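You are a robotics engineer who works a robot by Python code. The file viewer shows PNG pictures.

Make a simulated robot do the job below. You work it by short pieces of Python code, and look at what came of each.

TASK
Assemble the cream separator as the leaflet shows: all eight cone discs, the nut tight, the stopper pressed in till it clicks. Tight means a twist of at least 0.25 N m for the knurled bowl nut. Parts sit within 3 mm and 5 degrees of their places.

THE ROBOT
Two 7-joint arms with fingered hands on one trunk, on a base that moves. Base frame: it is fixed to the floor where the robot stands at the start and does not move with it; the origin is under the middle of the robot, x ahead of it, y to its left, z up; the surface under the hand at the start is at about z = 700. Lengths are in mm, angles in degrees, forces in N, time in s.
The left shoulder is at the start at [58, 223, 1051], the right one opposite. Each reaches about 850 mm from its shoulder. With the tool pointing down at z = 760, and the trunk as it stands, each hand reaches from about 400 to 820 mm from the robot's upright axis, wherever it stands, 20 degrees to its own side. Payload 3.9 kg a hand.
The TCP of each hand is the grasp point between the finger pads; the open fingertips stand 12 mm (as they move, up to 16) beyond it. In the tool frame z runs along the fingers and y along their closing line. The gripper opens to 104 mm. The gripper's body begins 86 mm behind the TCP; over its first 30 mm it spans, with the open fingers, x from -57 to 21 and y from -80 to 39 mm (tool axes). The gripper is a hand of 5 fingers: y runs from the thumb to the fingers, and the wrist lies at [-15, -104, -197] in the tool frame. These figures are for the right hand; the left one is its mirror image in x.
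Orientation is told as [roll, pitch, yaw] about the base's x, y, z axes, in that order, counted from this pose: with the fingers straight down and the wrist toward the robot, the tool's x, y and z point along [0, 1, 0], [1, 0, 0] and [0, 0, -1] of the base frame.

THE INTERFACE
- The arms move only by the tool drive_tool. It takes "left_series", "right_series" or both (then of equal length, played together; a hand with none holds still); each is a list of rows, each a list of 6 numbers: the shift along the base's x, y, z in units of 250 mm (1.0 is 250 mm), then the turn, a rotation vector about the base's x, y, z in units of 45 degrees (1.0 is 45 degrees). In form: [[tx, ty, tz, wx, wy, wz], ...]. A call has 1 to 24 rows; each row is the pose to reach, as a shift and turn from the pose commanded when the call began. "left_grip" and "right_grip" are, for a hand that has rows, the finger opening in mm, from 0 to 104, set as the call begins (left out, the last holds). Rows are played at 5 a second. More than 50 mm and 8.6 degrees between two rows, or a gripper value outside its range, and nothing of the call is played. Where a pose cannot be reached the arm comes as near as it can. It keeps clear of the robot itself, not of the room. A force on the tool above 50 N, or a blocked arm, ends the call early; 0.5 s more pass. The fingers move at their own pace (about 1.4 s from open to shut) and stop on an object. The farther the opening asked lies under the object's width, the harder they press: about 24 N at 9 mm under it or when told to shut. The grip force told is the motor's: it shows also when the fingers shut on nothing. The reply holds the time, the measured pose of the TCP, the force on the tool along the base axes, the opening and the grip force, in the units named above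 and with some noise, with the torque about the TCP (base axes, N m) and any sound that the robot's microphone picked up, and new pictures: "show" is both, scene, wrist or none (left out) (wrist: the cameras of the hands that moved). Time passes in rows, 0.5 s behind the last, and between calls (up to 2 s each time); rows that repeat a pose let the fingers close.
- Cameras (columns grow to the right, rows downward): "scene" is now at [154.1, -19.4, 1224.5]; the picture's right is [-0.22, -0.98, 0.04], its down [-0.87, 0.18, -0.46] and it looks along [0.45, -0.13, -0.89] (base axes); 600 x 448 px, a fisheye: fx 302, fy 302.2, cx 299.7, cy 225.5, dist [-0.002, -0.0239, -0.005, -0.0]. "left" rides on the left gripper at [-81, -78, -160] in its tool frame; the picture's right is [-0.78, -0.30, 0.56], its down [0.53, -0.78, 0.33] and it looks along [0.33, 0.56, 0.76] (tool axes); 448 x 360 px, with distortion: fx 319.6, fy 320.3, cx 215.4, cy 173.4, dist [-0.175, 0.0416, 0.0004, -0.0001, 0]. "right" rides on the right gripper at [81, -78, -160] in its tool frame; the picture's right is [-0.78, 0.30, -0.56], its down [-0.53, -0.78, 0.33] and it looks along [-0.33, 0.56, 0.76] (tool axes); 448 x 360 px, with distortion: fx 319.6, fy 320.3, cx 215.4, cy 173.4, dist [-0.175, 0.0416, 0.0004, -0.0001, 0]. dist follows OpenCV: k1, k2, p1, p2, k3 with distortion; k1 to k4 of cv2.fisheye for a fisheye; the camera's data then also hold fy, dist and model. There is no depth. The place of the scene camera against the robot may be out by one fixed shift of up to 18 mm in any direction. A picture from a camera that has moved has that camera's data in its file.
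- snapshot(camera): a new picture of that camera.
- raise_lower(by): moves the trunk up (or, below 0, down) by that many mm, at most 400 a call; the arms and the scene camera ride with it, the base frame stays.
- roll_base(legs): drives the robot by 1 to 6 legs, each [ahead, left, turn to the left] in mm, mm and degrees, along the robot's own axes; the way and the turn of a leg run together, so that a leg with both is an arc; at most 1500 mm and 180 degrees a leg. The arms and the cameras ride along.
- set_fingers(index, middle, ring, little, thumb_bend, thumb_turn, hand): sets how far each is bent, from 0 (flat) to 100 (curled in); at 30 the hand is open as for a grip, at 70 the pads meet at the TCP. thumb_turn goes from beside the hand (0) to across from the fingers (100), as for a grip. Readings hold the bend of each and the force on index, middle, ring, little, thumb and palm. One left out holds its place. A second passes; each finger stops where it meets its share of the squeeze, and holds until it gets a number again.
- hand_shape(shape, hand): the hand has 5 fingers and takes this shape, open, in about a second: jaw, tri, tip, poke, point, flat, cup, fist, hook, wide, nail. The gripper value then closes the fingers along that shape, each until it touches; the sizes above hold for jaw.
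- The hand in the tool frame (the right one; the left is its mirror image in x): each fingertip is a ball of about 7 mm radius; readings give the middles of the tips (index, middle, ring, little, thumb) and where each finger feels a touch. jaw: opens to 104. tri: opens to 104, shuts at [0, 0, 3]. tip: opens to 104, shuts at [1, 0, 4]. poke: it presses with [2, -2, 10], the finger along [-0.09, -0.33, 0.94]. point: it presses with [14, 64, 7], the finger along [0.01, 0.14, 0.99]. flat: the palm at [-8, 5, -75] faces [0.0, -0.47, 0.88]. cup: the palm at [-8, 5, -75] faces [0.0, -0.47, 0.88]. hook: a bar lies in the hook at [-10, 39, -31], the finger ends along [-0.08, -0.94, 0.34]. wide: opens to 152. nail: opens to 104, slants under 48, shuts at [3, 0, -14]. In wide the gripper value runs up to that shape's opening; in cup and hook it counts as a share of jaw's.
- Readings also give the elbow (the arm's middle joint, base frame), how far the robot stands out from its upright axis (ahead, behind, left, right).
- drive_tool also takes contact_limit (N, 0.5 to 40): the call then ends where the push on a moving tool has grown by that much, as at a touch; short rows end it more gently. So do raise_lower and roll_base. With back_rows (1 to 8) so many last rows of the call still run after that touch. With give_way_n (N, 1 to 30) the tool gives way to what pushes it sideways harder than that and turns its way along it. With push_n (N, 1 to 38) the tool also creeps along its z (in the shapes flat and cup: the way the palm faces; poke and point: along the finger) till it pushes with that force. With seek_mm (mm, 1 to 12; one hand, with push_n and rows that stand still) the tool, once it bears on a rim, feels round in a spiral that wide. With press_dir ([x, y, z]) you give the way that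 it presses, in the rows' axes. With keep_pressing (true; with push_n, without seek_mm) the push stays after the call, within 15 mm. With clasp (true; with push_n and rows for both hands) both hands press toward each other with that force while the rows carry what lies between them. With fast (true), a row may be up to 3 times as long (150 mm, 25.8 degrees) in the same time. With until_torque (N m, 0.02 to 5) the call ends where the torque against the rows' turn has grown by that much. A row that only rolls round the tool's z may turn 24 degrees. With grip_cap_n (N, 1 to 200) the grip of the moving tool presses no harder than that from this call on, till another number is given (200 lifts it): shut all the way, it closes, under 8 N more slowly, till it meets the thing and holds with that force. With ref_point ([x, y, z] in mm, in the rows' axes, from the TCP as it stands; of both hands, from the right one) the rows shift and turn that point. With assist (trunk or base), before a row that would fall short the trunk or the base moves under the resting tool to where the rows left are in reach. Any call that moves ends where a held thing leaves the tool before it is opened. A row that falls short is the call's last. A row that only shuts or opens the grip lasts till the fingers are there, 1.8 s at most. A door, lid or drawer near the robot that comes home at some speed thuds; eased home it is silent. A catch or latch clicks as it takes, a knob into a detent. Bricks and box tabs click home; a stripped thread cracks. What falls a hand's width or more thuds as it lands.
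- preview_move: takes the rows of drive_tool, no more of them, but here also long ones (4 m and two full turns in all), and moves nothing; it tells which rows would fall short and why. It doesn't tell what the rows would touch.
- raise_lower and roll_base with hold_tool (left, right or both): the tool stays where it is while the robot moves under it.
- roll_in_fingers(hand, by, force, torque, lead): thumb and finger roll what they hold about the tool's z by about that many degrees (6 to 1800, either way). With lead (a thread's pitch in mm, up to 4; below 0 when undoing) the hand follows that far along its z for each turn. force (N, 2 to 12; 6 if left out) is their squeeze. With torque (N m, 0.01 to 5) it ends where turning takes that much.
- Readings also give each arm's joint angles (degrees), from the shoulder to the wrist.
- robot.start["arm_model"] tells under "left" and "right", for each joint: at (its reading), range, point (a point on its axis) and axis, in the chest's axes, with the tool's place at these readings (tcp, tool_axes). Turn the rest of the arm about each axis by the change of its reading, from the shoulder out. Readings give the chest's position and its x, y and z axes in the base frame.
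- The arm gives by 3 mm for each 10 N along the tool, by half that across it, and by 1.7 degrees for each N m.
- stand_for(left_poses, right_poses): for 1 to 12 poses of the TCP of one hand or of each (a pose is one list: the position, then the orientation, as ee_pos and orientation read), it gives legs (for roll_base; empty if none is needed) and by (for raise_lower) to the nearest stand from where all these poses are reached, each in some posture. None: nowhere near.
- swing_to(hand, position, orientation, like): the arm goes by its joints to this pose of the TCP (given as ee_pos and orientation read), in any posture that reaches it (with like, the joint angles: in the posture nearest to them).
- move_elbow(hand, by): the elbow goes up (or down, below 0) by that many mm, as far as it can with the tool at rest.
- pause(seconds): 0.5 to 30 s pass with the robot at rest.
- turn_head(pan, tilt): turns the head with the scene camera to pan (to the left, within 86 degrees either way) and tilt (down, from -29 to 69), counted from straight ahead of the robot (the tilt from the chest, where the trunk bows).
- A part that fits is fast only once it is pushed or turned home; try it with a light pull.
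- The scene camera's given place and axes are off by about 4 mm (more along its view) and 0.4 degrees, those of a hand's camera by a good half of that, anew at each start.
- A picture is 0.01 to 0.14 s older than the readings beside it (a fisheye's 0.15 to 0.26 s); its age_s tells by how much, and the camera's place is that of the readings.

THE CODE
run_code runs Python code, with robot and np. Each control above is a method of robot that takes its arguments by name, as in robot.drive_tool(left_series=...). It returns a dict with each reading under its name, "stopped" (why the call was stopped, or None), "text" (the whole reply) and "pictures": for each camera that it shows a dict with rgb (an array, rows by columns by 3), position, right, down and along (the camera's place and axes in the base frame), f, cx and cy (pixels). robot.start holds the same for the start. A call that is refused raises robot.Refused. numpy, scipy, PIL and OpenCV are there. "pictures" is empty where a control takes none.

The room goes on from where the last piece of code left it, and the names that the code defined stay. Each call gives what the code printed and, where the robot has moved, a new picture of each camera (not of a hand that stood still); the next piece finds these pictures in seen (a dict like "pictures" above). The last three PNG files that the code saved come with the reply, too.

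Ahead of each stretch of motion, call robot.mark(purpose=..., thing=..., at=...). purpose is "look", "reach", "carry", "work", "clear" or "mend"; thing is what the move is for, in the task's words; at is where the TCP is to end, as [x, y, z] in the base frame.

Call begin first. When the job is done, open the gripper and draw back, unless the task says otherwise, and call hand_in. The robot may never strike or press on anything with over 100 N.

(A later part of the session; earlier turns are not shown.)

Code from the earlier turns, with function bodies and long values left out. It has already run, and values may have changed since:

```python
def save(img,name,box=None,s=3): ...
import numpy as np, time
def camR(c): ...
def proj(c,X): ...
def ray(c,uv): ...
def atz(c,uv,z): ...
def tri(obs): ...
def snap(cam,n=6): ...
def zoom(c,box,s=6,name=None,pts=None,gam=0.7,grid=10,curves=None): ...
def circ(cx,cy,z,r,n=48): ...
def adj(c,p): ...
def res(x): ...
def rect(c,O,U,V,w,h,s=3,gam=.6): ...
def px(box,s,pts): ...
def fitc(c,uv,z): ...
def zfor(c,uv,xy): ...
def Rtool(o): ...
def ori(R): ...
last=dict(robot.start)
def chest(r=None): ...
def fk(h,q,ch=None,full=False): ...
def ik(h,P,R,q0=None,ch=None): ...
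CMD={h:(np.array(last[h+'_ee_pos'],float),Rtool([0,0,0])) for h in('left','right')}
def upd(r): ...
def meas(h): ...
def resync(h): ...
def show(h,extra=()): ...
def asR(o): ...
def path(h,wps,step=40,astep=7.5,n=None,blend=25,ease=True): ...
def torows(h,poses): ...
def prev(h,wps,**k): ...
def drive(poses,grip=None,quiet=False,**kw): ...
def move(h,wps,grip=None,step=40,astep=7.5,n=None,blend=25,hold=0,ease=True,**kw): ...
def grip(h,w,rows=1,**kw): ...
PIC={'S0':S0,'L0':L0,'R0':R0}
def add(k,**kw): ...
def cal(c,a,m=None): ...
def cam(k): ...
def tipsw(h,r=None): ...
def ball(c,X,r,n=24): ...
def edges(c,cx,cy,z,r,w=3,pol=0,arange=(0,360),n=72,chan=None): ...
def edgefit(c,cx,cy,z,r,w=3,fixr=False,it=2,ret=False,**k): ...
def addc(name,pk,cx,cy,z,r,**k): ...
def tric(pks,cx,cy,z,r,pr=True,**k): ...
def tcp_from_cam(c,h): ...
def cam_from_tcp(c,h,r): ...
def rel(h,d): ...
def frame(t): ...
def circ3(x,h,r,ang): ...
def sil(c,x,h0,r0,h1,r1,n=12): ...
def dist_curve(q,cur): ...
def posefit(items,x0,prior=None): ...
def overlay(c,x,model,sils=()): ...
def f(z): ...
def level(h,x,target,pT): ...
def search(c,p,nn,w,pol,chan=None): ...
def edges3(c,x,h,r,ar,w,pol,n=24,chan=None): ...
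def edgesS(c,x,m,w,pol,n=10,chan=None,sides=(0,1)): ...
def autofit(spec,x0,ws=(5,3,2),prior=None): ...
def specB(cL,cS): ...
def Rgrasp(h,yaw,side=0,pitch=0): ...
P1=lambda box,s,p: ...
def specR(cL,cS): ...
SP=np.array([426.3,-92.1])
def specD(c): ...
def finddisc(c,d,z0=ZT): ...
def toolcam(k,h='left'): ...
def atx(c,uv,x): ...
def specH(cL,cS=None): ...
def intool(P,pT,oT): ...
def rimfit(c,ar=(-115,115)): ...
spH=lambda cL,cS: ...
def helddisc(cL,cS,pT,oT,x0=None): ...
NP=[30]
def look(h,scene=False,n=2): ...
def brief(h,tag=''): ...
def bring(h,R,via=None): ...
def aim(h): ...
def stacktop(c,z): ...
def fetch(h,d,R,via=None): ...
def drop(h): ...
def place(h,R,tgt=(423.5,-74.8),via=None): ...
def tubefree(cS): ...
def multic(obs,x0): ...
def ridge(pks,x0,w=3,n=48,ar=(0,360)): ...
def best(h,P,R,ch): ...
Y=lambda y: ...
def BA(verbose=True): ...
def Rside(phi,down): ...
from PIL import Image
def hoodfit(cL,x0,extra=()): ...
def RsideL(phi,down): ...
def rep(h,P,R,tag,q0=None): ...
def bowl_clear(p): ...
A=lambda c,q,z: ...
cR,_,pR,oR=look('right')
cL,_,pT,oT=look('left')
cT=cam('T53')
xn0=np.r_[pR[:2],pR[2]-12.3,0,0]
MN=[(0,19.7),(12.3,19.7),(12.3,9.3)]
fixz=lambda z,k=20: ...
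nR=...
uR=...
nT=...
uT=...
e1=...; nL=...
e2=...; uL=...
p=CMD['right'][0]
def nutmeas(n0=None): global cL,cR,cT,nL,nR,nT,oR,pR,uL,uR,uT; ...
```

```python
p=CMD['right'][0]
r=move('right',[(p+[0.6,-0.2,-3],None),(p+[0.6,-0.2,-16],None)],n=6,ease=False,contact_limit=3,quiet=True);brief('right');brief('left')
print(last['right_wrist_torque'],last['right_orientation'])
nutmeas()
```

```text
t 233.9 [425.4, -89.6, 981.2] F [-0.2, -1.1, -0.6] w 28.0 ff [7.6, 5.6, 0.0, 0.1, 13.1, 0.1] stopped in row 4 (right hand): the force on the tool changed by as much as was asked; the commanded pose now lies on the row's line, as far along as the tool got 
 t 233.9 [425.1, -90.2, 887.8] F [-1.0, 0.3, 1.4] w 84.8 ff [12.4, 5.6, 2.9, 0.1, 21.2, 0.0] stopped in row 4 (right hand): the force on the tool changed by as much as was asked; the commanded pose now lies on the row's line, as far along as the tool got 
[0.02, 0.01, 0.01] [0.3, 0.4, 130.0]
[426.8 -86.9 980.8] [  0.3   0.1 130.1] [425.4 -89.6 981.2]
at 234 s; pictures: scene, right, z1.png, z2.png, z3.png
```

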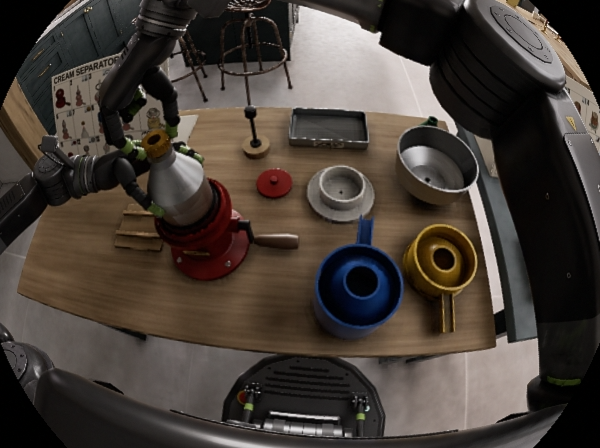

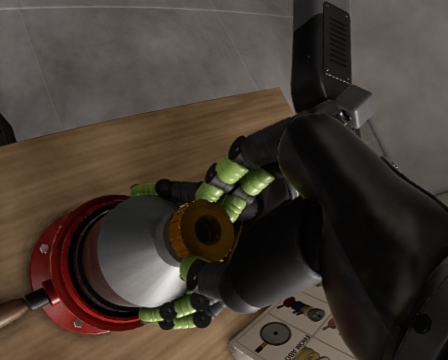

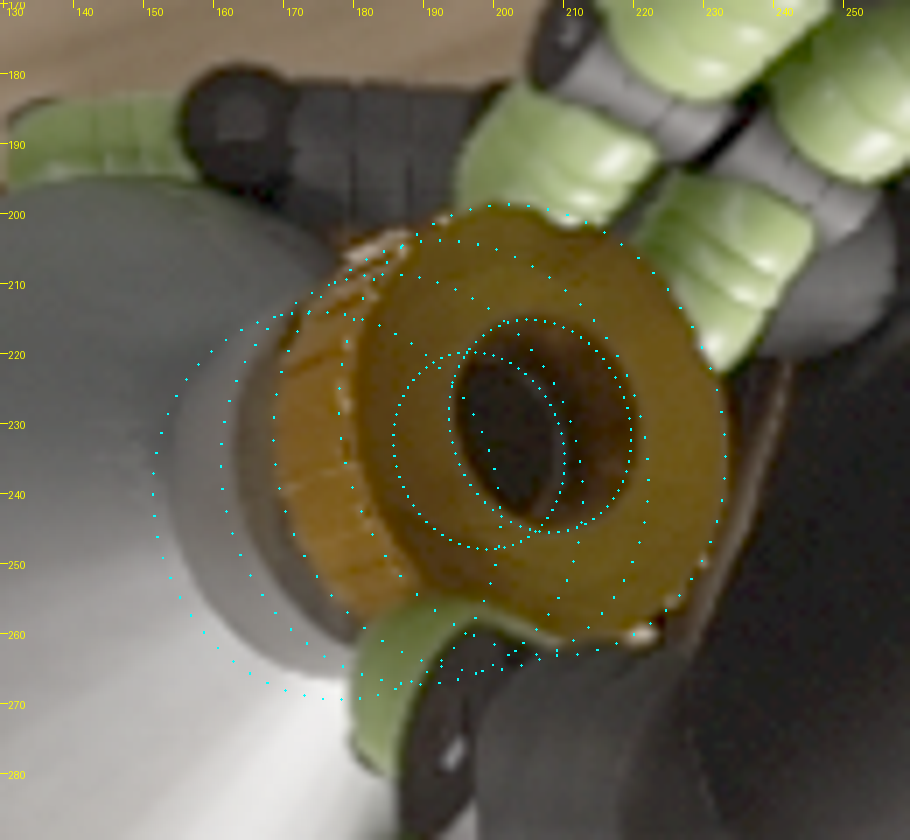

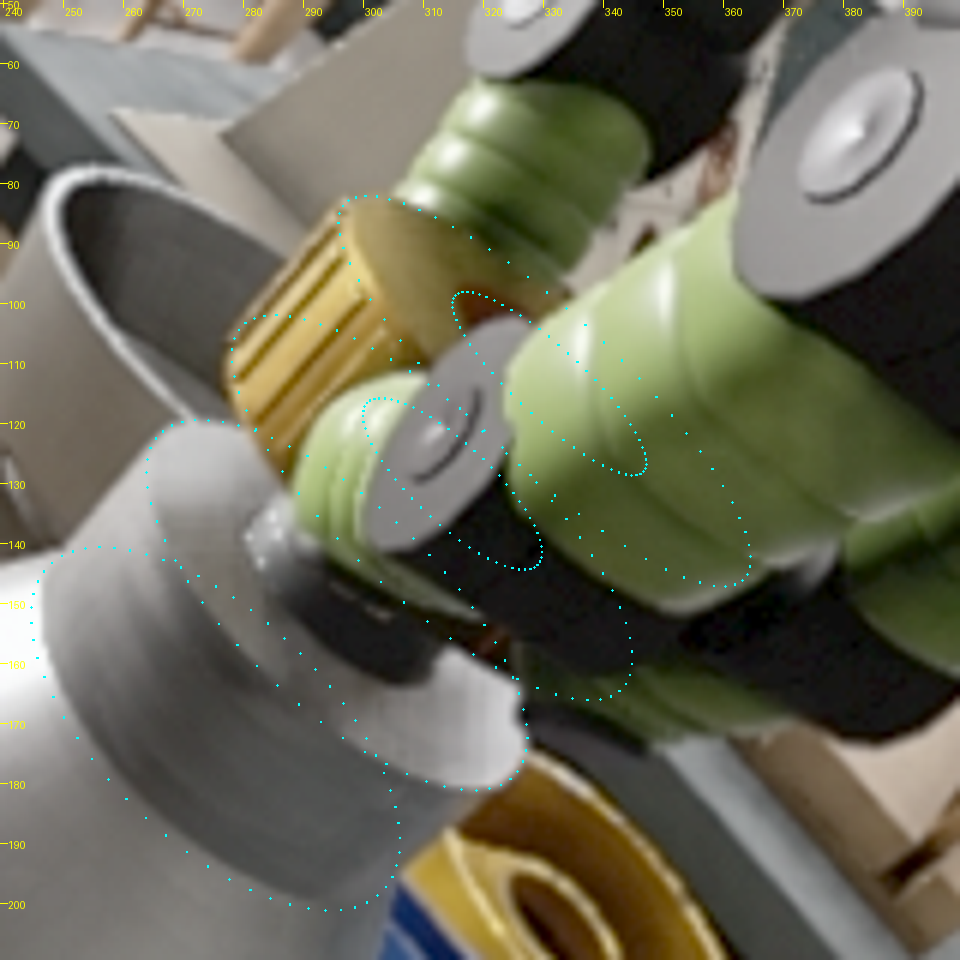

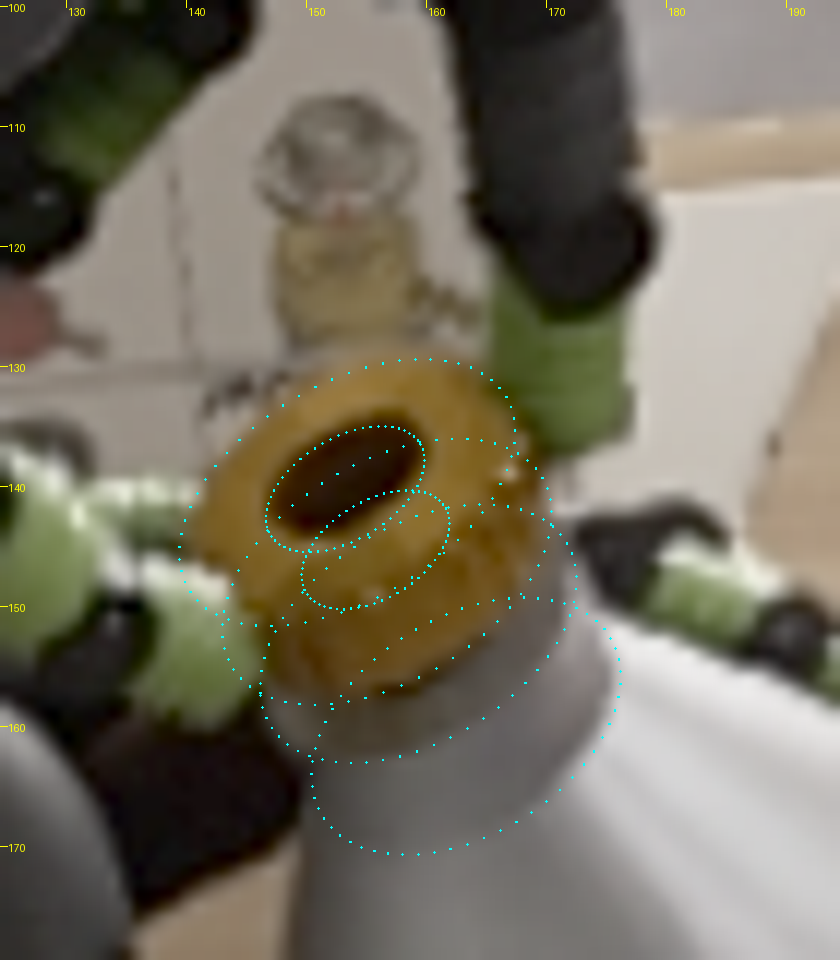

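```python
robot.mark(purpose='work',thing='nut',at=[426,-89,973])
def spin(deg,per=12,**kw):
    n=int(np.ceil(abs(deg)/per));rows=[[0,0,0,0,0,deg*(i+1)/n/45] for i in range(n)]
    r=upd(robot.drive_tool(right_series=rows,**kw));resync('right')
    print('t',last['time'],'pos',last['right_ee_pos'],'ori',last['right_orientation'],'F',last['right_force'],'T',last['right_wrist_torque'],'w',last['right_grip_width'],last['right_finger forces'],'| L F',last['left_force'],'T',last['left_wrist_torque'],r['stopped'] or '');return r
r=spin(-120,push_n=3,until_torque=0.2)
print(r['text'][:1500])
nutmeas()
```

```text
t 236.9 pos [427.2, -88.6, 980.2] ori [0.0, -0.2, 14.8] F [0.6, -2.9, 3.1] T [-0.01, 0.08, 0.02] w 26.2 [8.2, 6.0, 0.0, 0.1, 14.1, 0.1] | L F [0.1, -0.3, 1.5] T [-0.02, -0.11, -0.01] 
time: 236.9
left_ee_pos: [423.4, -91.1, 888.3]
left_orientation: [-68.2, -0.1, -19.9]
left_force: [0.1, -0.3, 1.5]
left_wrist_torque: [-0.02, -0.11, -0.01]
left_grip_width: 84.9
left_finger_force: 20.0
left_shape: jaw
left_bend: [36.0, 37.0, 37.0, 41.0, 39.0, 99.0]
left_finger forces: [11.9, 6.5, 2.7, 0.0, 20.8, 0.0]
left_fingertips: [[-5.9, 50.9, 3.9], [9.7, 50.4, 4.4], [27.3, 50.0, 0.5], [43.3, 45.7, -13.7], [0.0, -47.6, 3.6]]
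left_touch: [[-5.5, 44.4, -15.4], [9.5, 46.0, 3.7], [27.1, 45.1, -0.3], -, [-0.2, -43.8, -1.9]]
left_joint angles: [54.8, 87.5, -61.6, 114.1, 161.4, -42.1, -16.5]
left_elbow: [119.0, 233.8, 1028.8]
right_ee_pos: [427.2, -88.6, 980.2]
right_orientation: [0.0, -0.2, 14.8]
right_force: [0.6, -2.9, 3.1]
right_wrist_torque: [-0.01, 0.08, 0.02]
right_grip_width: 26.2
right_finger_force: 14.4
right_shape: tri
right_bend: [60.0, 61.0, 100.0, 100.0, 59.0, 100.0]
right_finger forces: [8.2, 6.0, 0.0, 0.1, 14.1, 0.1]
right_fingertips: [[9.2, 20.2, 4.0], [-9.2, 18.5, 3.3], [-25.0, -4.0, -67.0], [-36.8, -4.5, -69.9], [0.2, -23.2, 2.1]]
right_touch: [[7.2, 15.9, 4.0], [-8.1, 13.6, 3.2], -, -, [1.2, -20.4, 2.8]]
right_joint angles: [146.2, -16.8, -104.1, 86.5, 99.1, -65.3, 89.6]
right_elbow: [312.2, -421.0, 1262.5]
right hand out of reach, approached as far as the arm can: row 10 (row 10: the arm would meet the robot's body; short by 0.0 mm and 5.0 degrees)
right joints allow a turn about the tool's z of: [0.0, -130.0]
trunk travel left (down, up): [-169.0, 222.0]
ro
[427.5 -89.6 979.6] [-0.1 -0.3 14.8] [427.2 -88.6 980.2]
at 237 s; pictures: scene, right, z1.png, z2.png, z3.png
```

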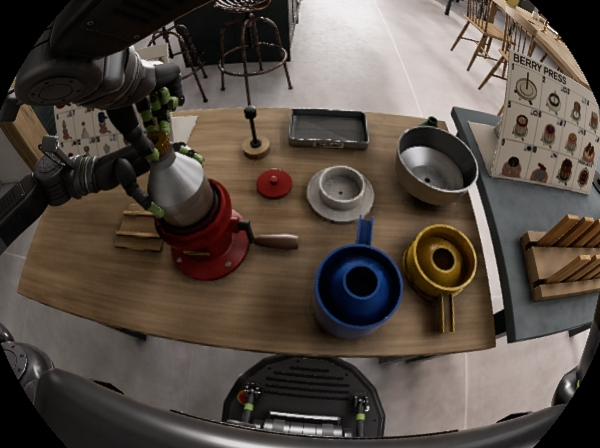

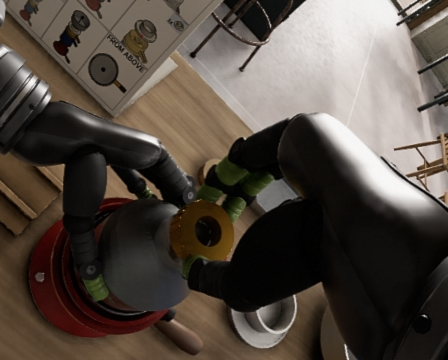

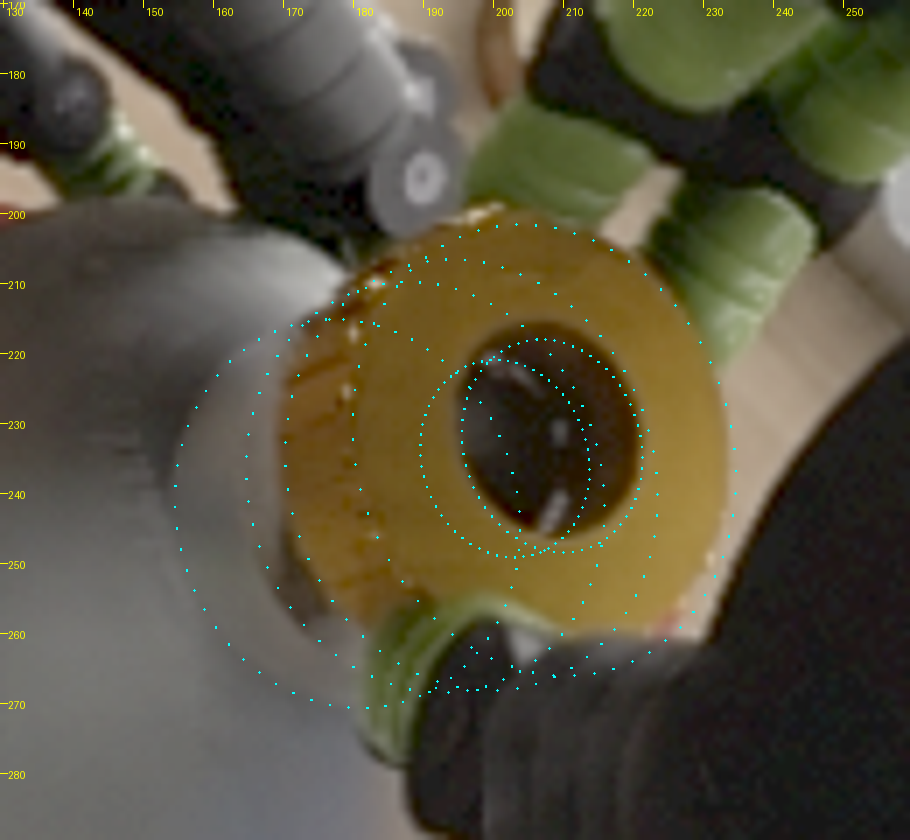

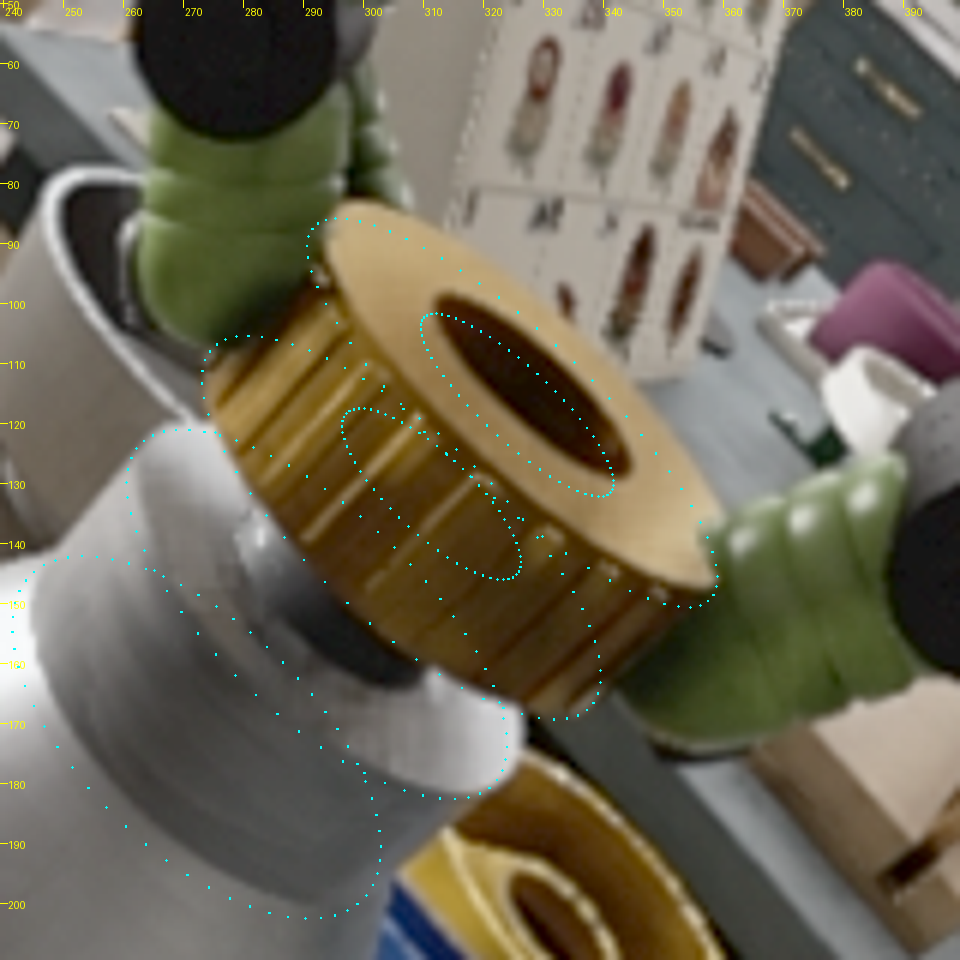

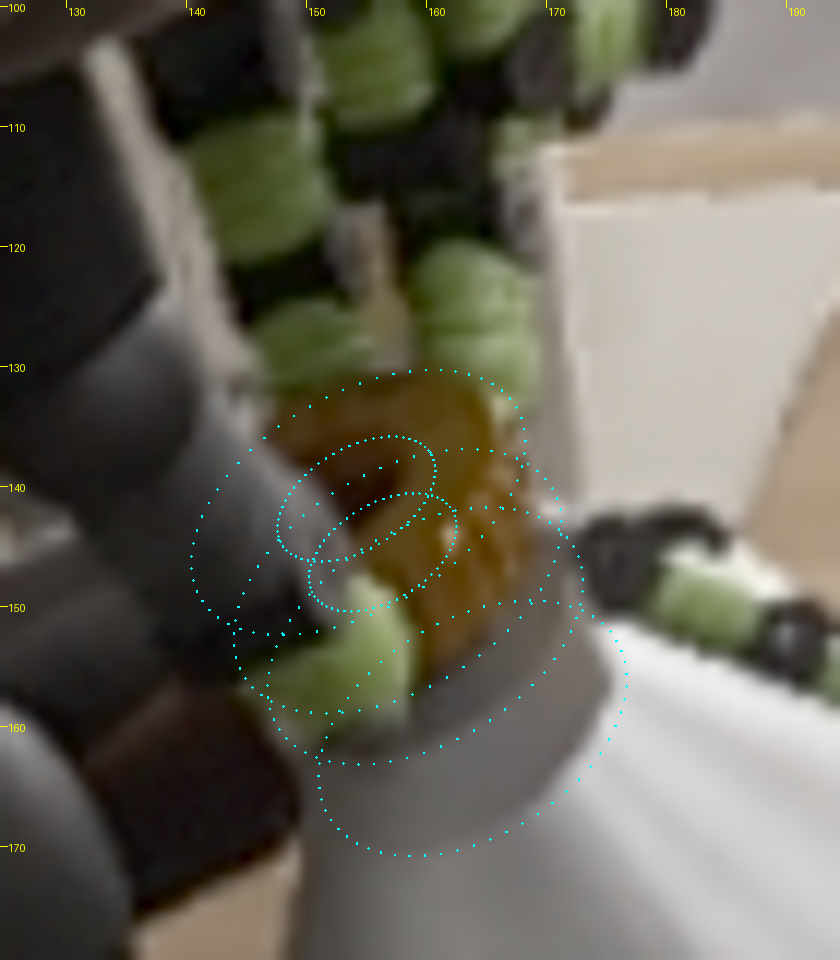

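```python
def gap(c,g0=8,name=None):
    n,e1,i5=autofit([(c,('c',116.5,19.2),(-100,100),0),(c,('s',102,19.2,116,19.2),None,0)],np.r_[425.5,-90.3,843,0,0],ws=(5,3,2),prior=lambda x:[(x[1]+90.3)*2,x[3]*20,x[4]*20])
    u,e2,i6=autofit([(c,('c',12.3,9.3),(-180,180),1),(c,('c',12.3,19.7),(-60,60),0),(c,('c',0,19.7),(-60,60),0),(c,('c',12.3,19.7),(130,230),0)],np.r_[n[:2],n[2]+116.5+g0,0,0],ws=(5,3,2),prior=lambda x:[(x[1]-n[1])*2,x[3]*.2,x[4]*.2])
    print('neck',n,round(e1,2),'nut',u,round(e2,2),'gap',round(u[2]-n[2]-116.5,2))
    if name: zoom(c,(235,60,395,210),6,name,gam=0.6,curves=overlay(c,n,[(101,19.2),(116.5,19.2)])+overlay(c,u,MN))
    return u[2]-n[2]-116.5
gap(cL,10,'z1.png')
keys=[k for k in PIC if k[0]=='L'][-3:];print(keys)
a=Image.fromarray(PIC[keys[-2]]['rgb'].astype('uint8'));
zoom(cam(keys[-2]),(255,70,325,150),12,'z2.png',gam=0.6);zoom(cL,(255,70,325,150),12,'z3.png',gam=0.6)
```

```text
neck [425.7 -90.2 843.8  -0.    0. ] 0.48 nut [423.7 -82.5 973.4   0.4  -0.4] 1.8 gap 13.08
['L86', 'L88', 'L90']
at 237 s; pictures: z1.png, z2.png, z3.png
```

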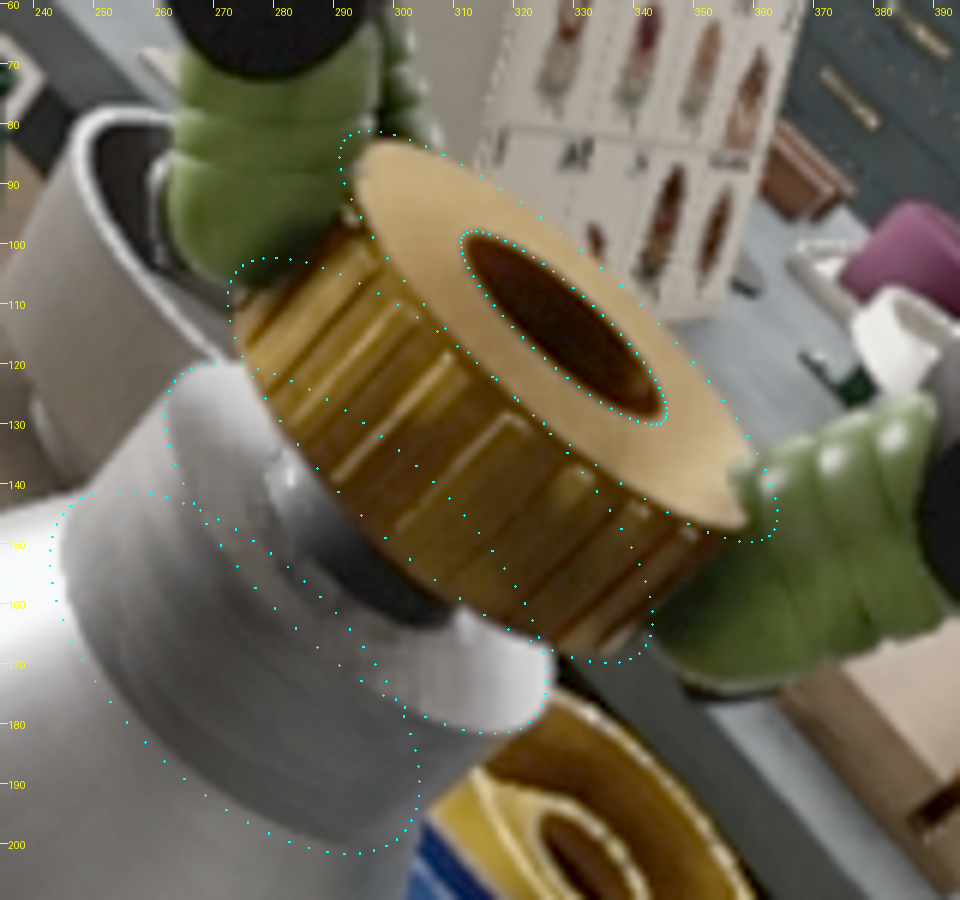

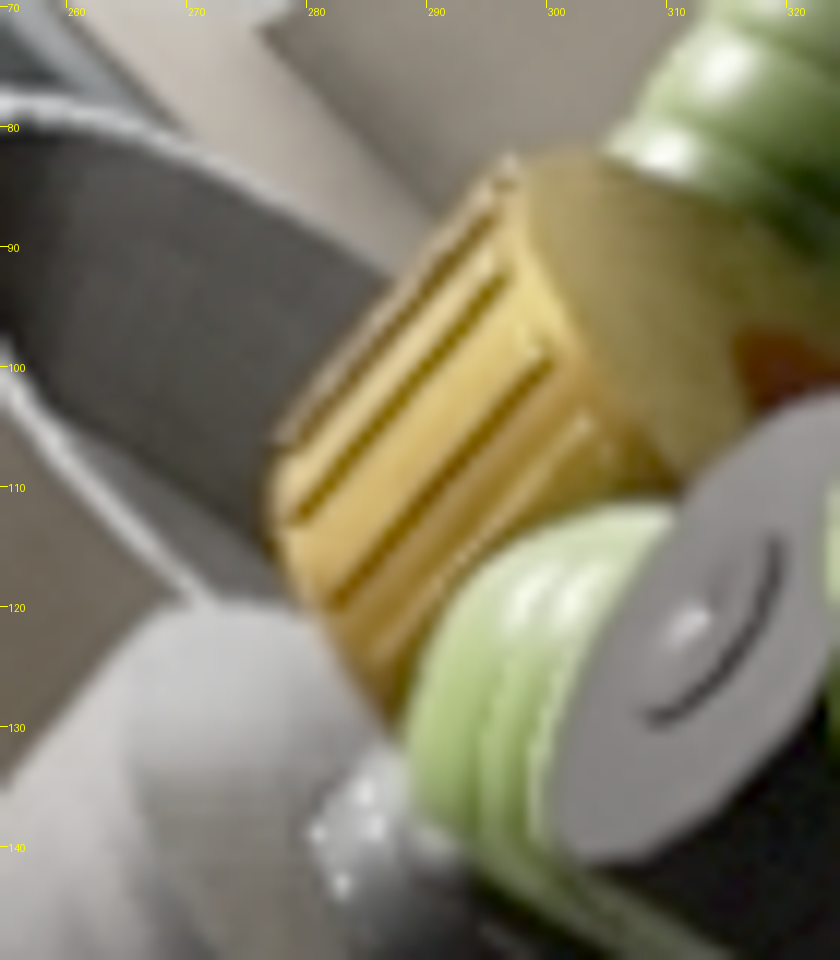

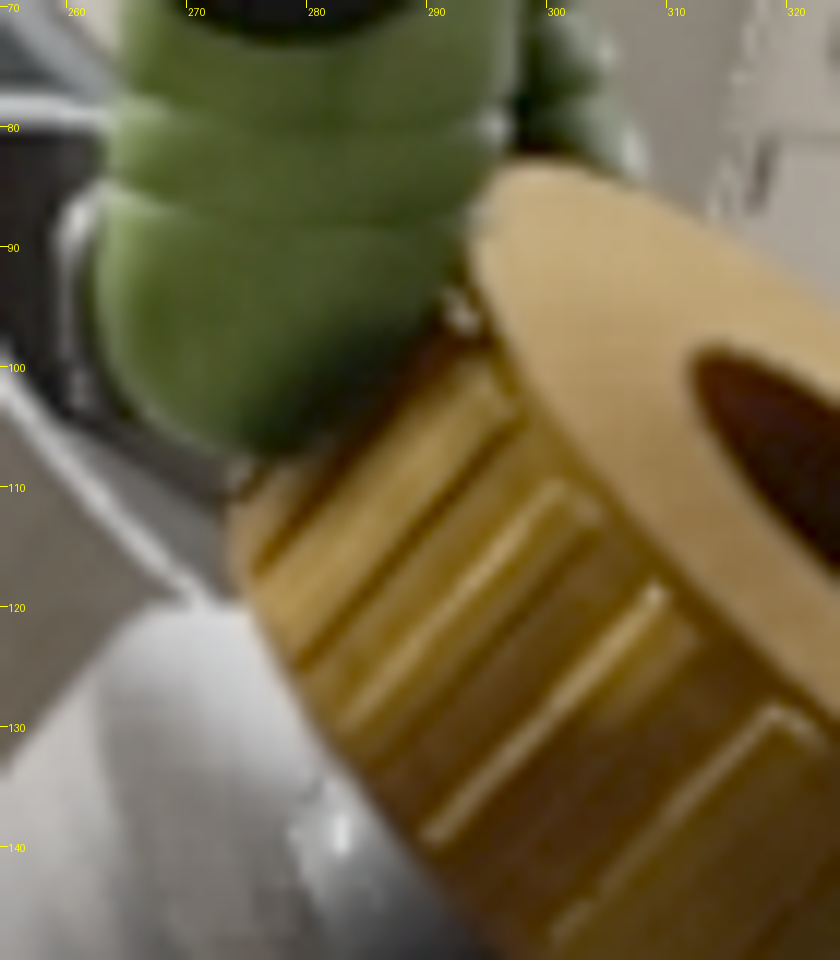

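```python
robot.mark(purpose='work',thing='nut',at=[426,-89,973])
rows=[[0,0,0,0,0,0]]*2+[[-0.7/250*k/5,-0.8/250*k/5,0,0,0,k*14/45] for k in range(1,6)]
r=upd(robot.drive_tool(right_series=rows,right_grip=60));resync('right');brief('right');print(last['right_orientation'])
upd(robot.hand_shape(shape='tip',hand='right'));brief('right')
cL,_,pT,oT=look('left')
def gap(c,g0=8,name=None):
    n,e1,i5=autofit([(c,('c',116.5,19.2),(-100,100),0),(c,('s',102,19.2,116,19.2),None,0)],np.r_[425.5,-90.3,843.5,0,0],ws=(5,3,2),prior=lambda x:[(x[1]+90.3)*20,x[3]*20,x[4]*20])
    u,e2,i6=autofit([(c,('c',12.3,9.1),(-180,180),1),(c,('c',0,19.3),(-60,60),0)],np.r_[n[:2],n[2]+116.5+g0,0,0],ws=(5,3,2),prior=lambda x:[(x[1]-n[1])*50,x[3]*2,x[4]*2])
    print('neck',n,round(e1,2),'nut',u,round(e2,2),'gap',round(u[2]-n[2]-116.5,2))
    if name: zoom(c,(235,60,395,210),6,name,gam=0.6,curves=overlay(c,n,[(101,19.2),(116.5,19.2)])+overlay(c,u,MN))
    return u[2]-n[2]-116.5
gap(cL,10,'z1.png')
cR,_,pR,oR=look('right');print(pR,last['right_fingertips'])
x,e,its=autofit([(cR,('c',0,9.2),(-180,180),1)],np.r_[pR,0,0],ws=(5,2),prior=fixz(pR[2]+0.3));print(x[:3]-pR,e)
zoom(cR,(130,150,290,310),6,'z2.png',gam=0.55)
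```

```text
 t 240.7 [424.9, -89.1, 979.2] F [-0.7, -0.3, 0.4] w 60.4 ff [0.1, 0.0, 0.0, 0.1, 0.1, 0.1]  
[0.5, 0.1, 84.7]
 t 241.6 [424.6, -89.3, 979.1] F [0.3, -0.7, -0.2] w 101.6 ff [0.0, 0.0, 0.1, 0.0, 0.1, 0.0]  
neck [426.4 -90.3 844.7  -0.   -0. ] 0.68 nut [426.5 -90.3 971.1  -0.7   2.7] 1.23 gap 9.88
[425.3 -88.5 978.8] [[0.5, 55.4, 3.2], [-9.6, -2.9, -46.9], [-26.0, -6.9, -54.6], [-35.5, -7.9, -62.4], [0.6, -59.1, 1.8]]
[ 1.9 -0.5  0.3] 0.39406396480814426
at 242 s; pictures: scene, right, left, z1.png, z2.png
```

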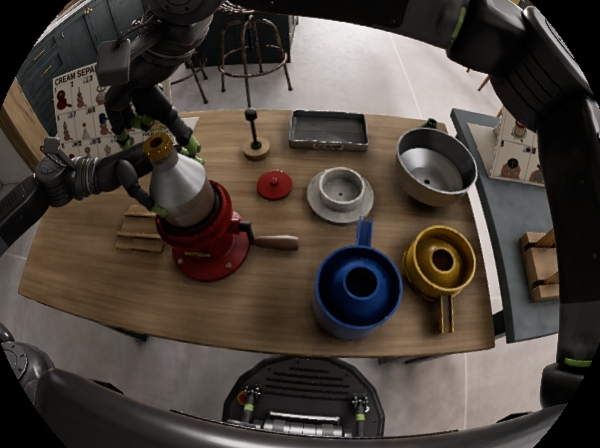

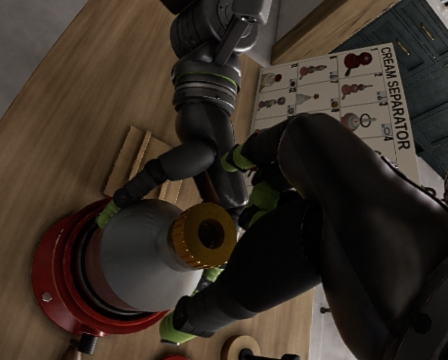

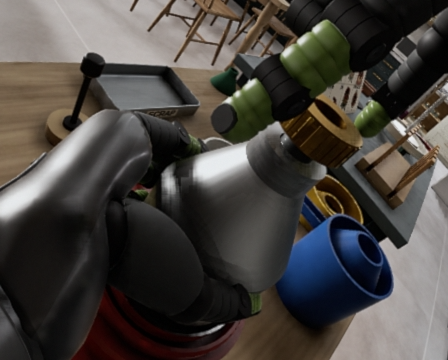

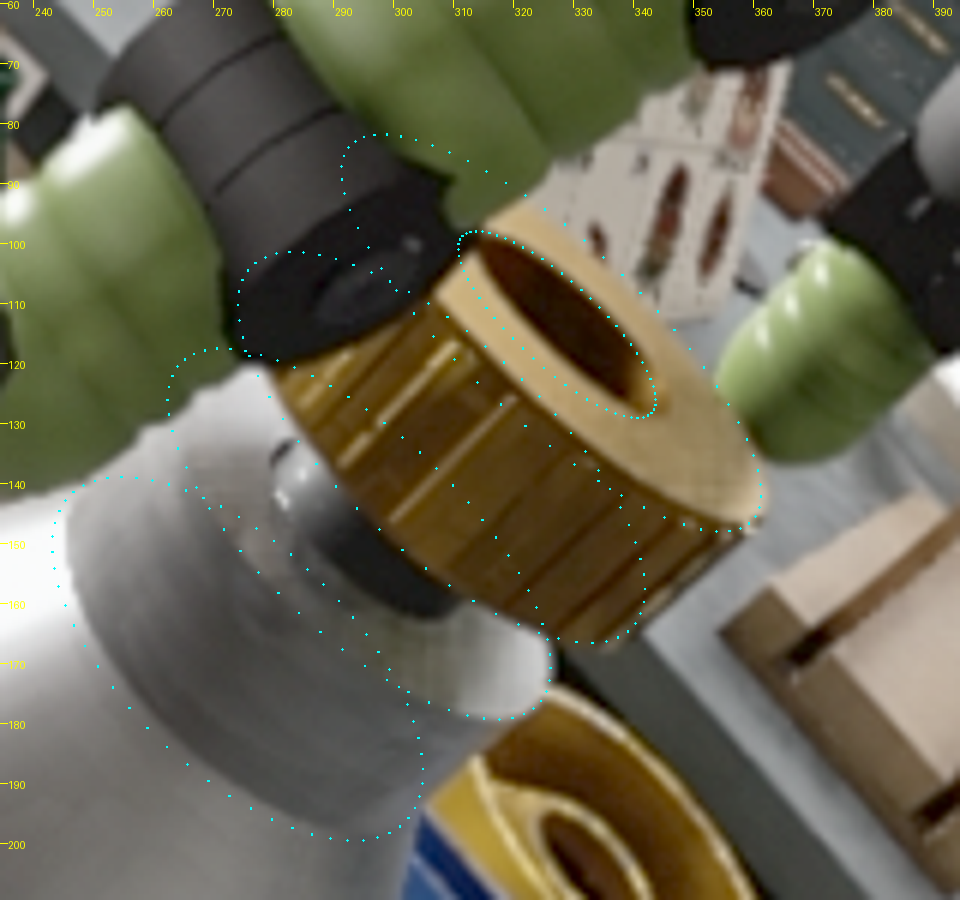

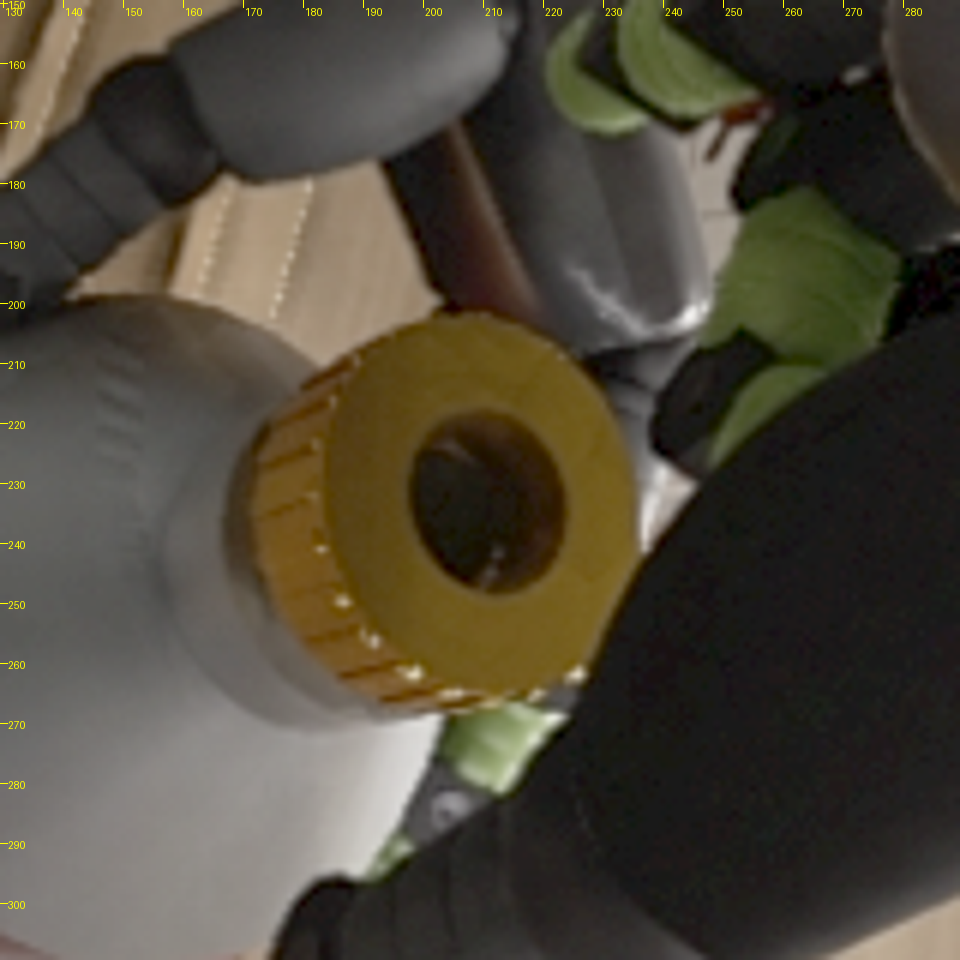

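```python
r=upd(robot.drive_tool(right_series=[[0.5/250,-1.3/250,0.5/250,0,0,0]],right_grip=44,grip_cap_n=200));resync('right');brief('right')
r=upd(robot.roll_in_fingers(hand='right',by=360,force=8,torque=0.3,lead=1.5));resync('right')
print(r['text'][:2500])
cL,_,pT,oT=look('left');gap(cL,8,'z1.png')
```

```text
t 242.4 [425.8, -89.6, 980.2] F [0.1, 1.0, -0.9] w 63.1 ff [0.0, 0.0, 0.1, 0.1, 0.1, 0.1]  
time: 267.2
left_ee_pos: [423.6, -91.1, 888.2]
left_orientation: [-68.2, -0.1, -19.9]
left_force: [-1.7, 0.2, 1.2]
left_mean force: [-0.1, -0.49, 0.53]
left_wrist_torque: [-0.03, -0.15, -0.02]
left_grip_width: 80.2
left_finger_force: 19.6
left_shape: jaw
left_bend: [38.0, 39.0, 39.0, 43.0, 41.0, 99.0]
left_finger forces: [7.4, 6.2, 3.4, 0.1, 17.7, 0.0]
left_fingertips: [[-5.4, 47.9, 4.2], [10.7, 48.3, 5.3], [28.6, 48.5, 0.9], [43.2, 43.5, -13.2], [0.3, -45.2, 4.5]]
left_touch: [[-5.5, 47.0, 4.0], [11.2, 45.3, 5.6], [27.7, 45.5, -0.4], -, [0.9, -42.0, 2.8]]
left_joint angles: [54.5, 87.2, -61.8, 113.8, 161.5, -42.0, -17.0]
left_elbow: [117.2, 231.4, 1030.5]
right_ee_pos: [426.7, -89.4, 977.9]
right_orientation: [0.5, 0.1, 84.6]
right_force: [-0.1, 0.1, 0.8]
right_mean force: [-0.2, 0.33, 0.02]
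right_wrist_torque: [0.02, 0.0, 0.0]
right_grip_width: 36.2
right_finger_force: 0.0
right_shape: tip
right_bend: [55.0, 94.0, 96.0, 98.0, 57.0, 100.0]
right_finger forces: [0.0, 0.1, 0.0, 0.1, 0.0, 0.0]
right_fingertips: [[6.4, 25.9, 4.7], [-9.4, -4.8, -48.6], [-25.1, -7.2, -56.8], [-36.1, -7.7, -64.1], [-7.5, -28.8, 2.5]]
right_joint angles: [117.0, -3.3, -85.8, 83.4, 104.5, -58.0, 4.3]
right_elbow: [404.1, -498.4, 1146.5]
trunk travel left (down, up): [-170.0, 222.0]
robot x, y, heading: [34.1, -315.8, 0.0]
stands out: [475.0, 425.0, 617.0, 278.0]
chest position: [53.6, -312.1, 1054.0]
chest axes: [[0.9851, 0.0035, -0.1717], [-0.004, 1.0, -0.0026], [0.1717, 0.0032, 0.9851]]
head pan, tilt: [6.0, 50.1]
fingers rolled: 360.0
strokes: 11
neck [426.6 -90.3 844.9   0.   -0. ] 0.63 nut [426.  -90.3 967.2  -0.1   0.2] 1.0 gap 5.76
at 267 s; pictures: scene, right, z1.png
```

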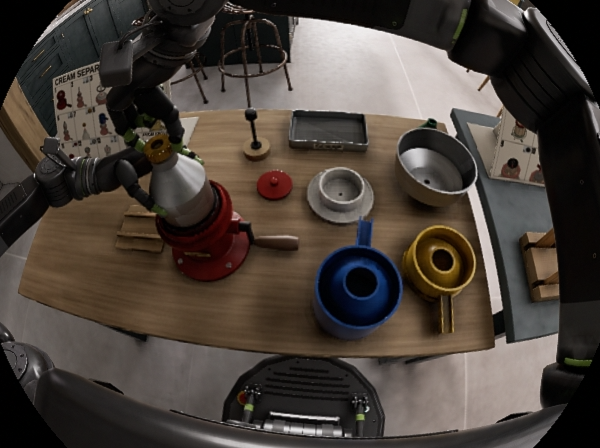

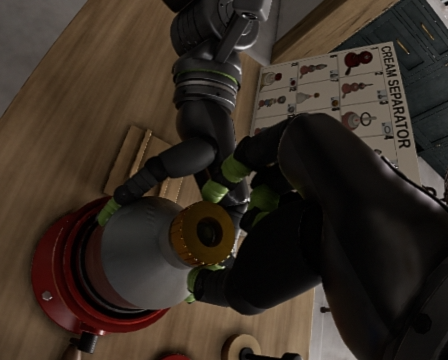

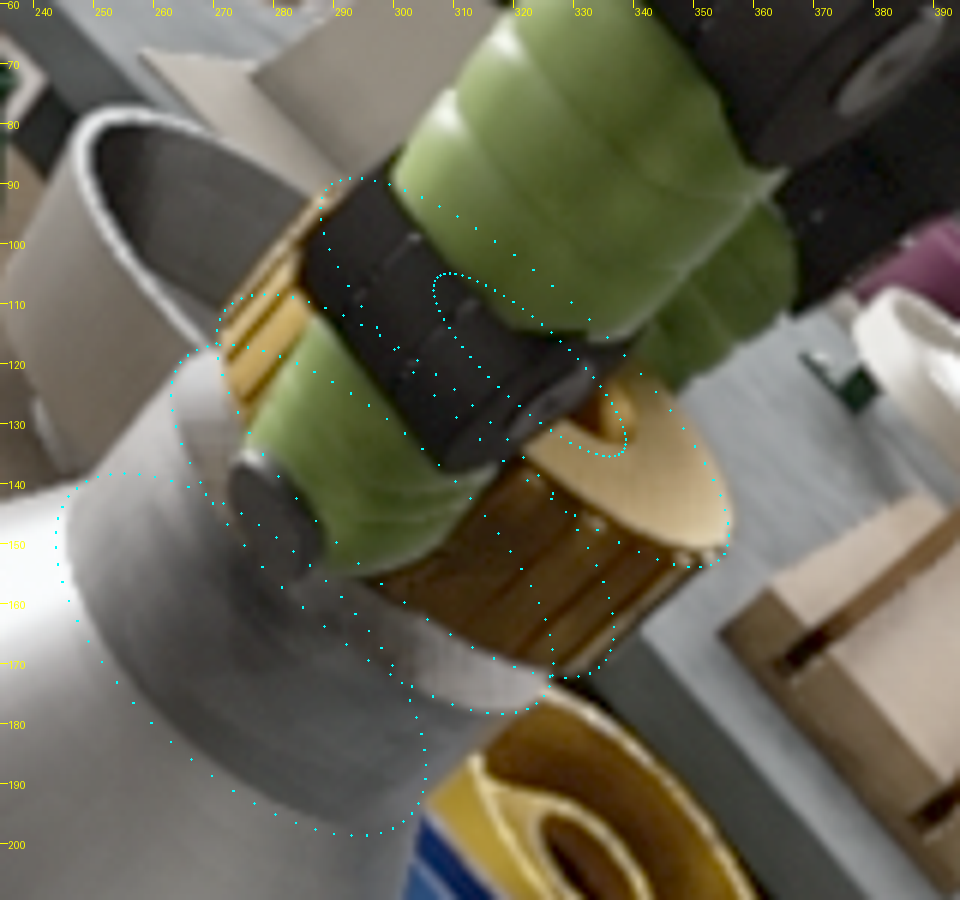

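```python
r=upd(robot.roll_in_fingers(hand='right',by=720,force=8,torque=0.1,lead=3.2));resync('right')
print('\n'.join(l for l in r['text'].split('\n') if not any(k in l for k in('joint angles','elbow','chest','head pan','stands out','trunk','robot x'))))
cL,_,pT,oT=look('left');gap(cL,1,'z1.png')
cR,_,pR,oR=look('right');zoom(cR,(130,150,290,310),6,'z2.png',gam=0.55)
```

```text
time: 301.7
left_ee_pos: [423.8, -91.0, 888.0]
left_orientation: [-68.2, -0.1, -20.0]
left_force: [0.2, 0.0, 0.7]
left_mean force: [-1.0, 0.47, 1.02]
left_wrist_torque: [-0.01, -0.12, -0.05]
left_grip_width: 80.1
left_finger_force: 19.9
left_shape: jaw
left_bend: [38.0, 38.0, 39.0, 43.0, 41.0, 99.0]
left_finger forces: [7.5, 6.6, 3.5, 0.1, 18.0, 0.1]
left_fingertips: [[-5.4, 47.9, 4.2], [10.7, 48.3, 5.3], [28.6, 48.5, 0.9], [43.2, 43.5, -13.2], [0.3, -45.2, 4.5]]
left_touch: [[-5.4, 47.7, 4.2], [11.3, 46.4, 4.8], [28.2, 46.4, 0.3], -, [-0.1, -41.5, 3.2]]
right_ee_pos: [426.9, -90.8, 973.3]
right_orientation: [0.5, 0.1, 84.6]
right_force: [0.1, 0.7, -0.1]
right_mean force: [0.22, -0.65, -0.13]
right_wrist_torque: [0.02, -0.03, 0.01]
right_grip_width: 40.9
right_finger_force: 0.1
right_shape: tip
right_bend: [53.0, 96.0, 97.0, 99.0, 55.0, 100.0]
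right_finger forces: [0.1, 0.0, 0.0, 0.0, 0.0, 0.0]
right_fingertips: [[-1.4, 27.9, 3.5], [-8.9, -2.9, -51.8], [-24.9, -5.9, -59.1], [-35.3, -6.7, -64.5], [0.8, -28.8, 3.2]]
fingers rolled: 626.0
strokes: 16
stopped: the twist at the wrist rose to the torque asked for
neck [427.  -90.3 844.    0.    0. ] 0.81 nut [426.8 -90.3 962.1  -0.    4.8] 1.85 gap 1.56
at 302 s; pictures: scene, right, z1.png, z2.png
```

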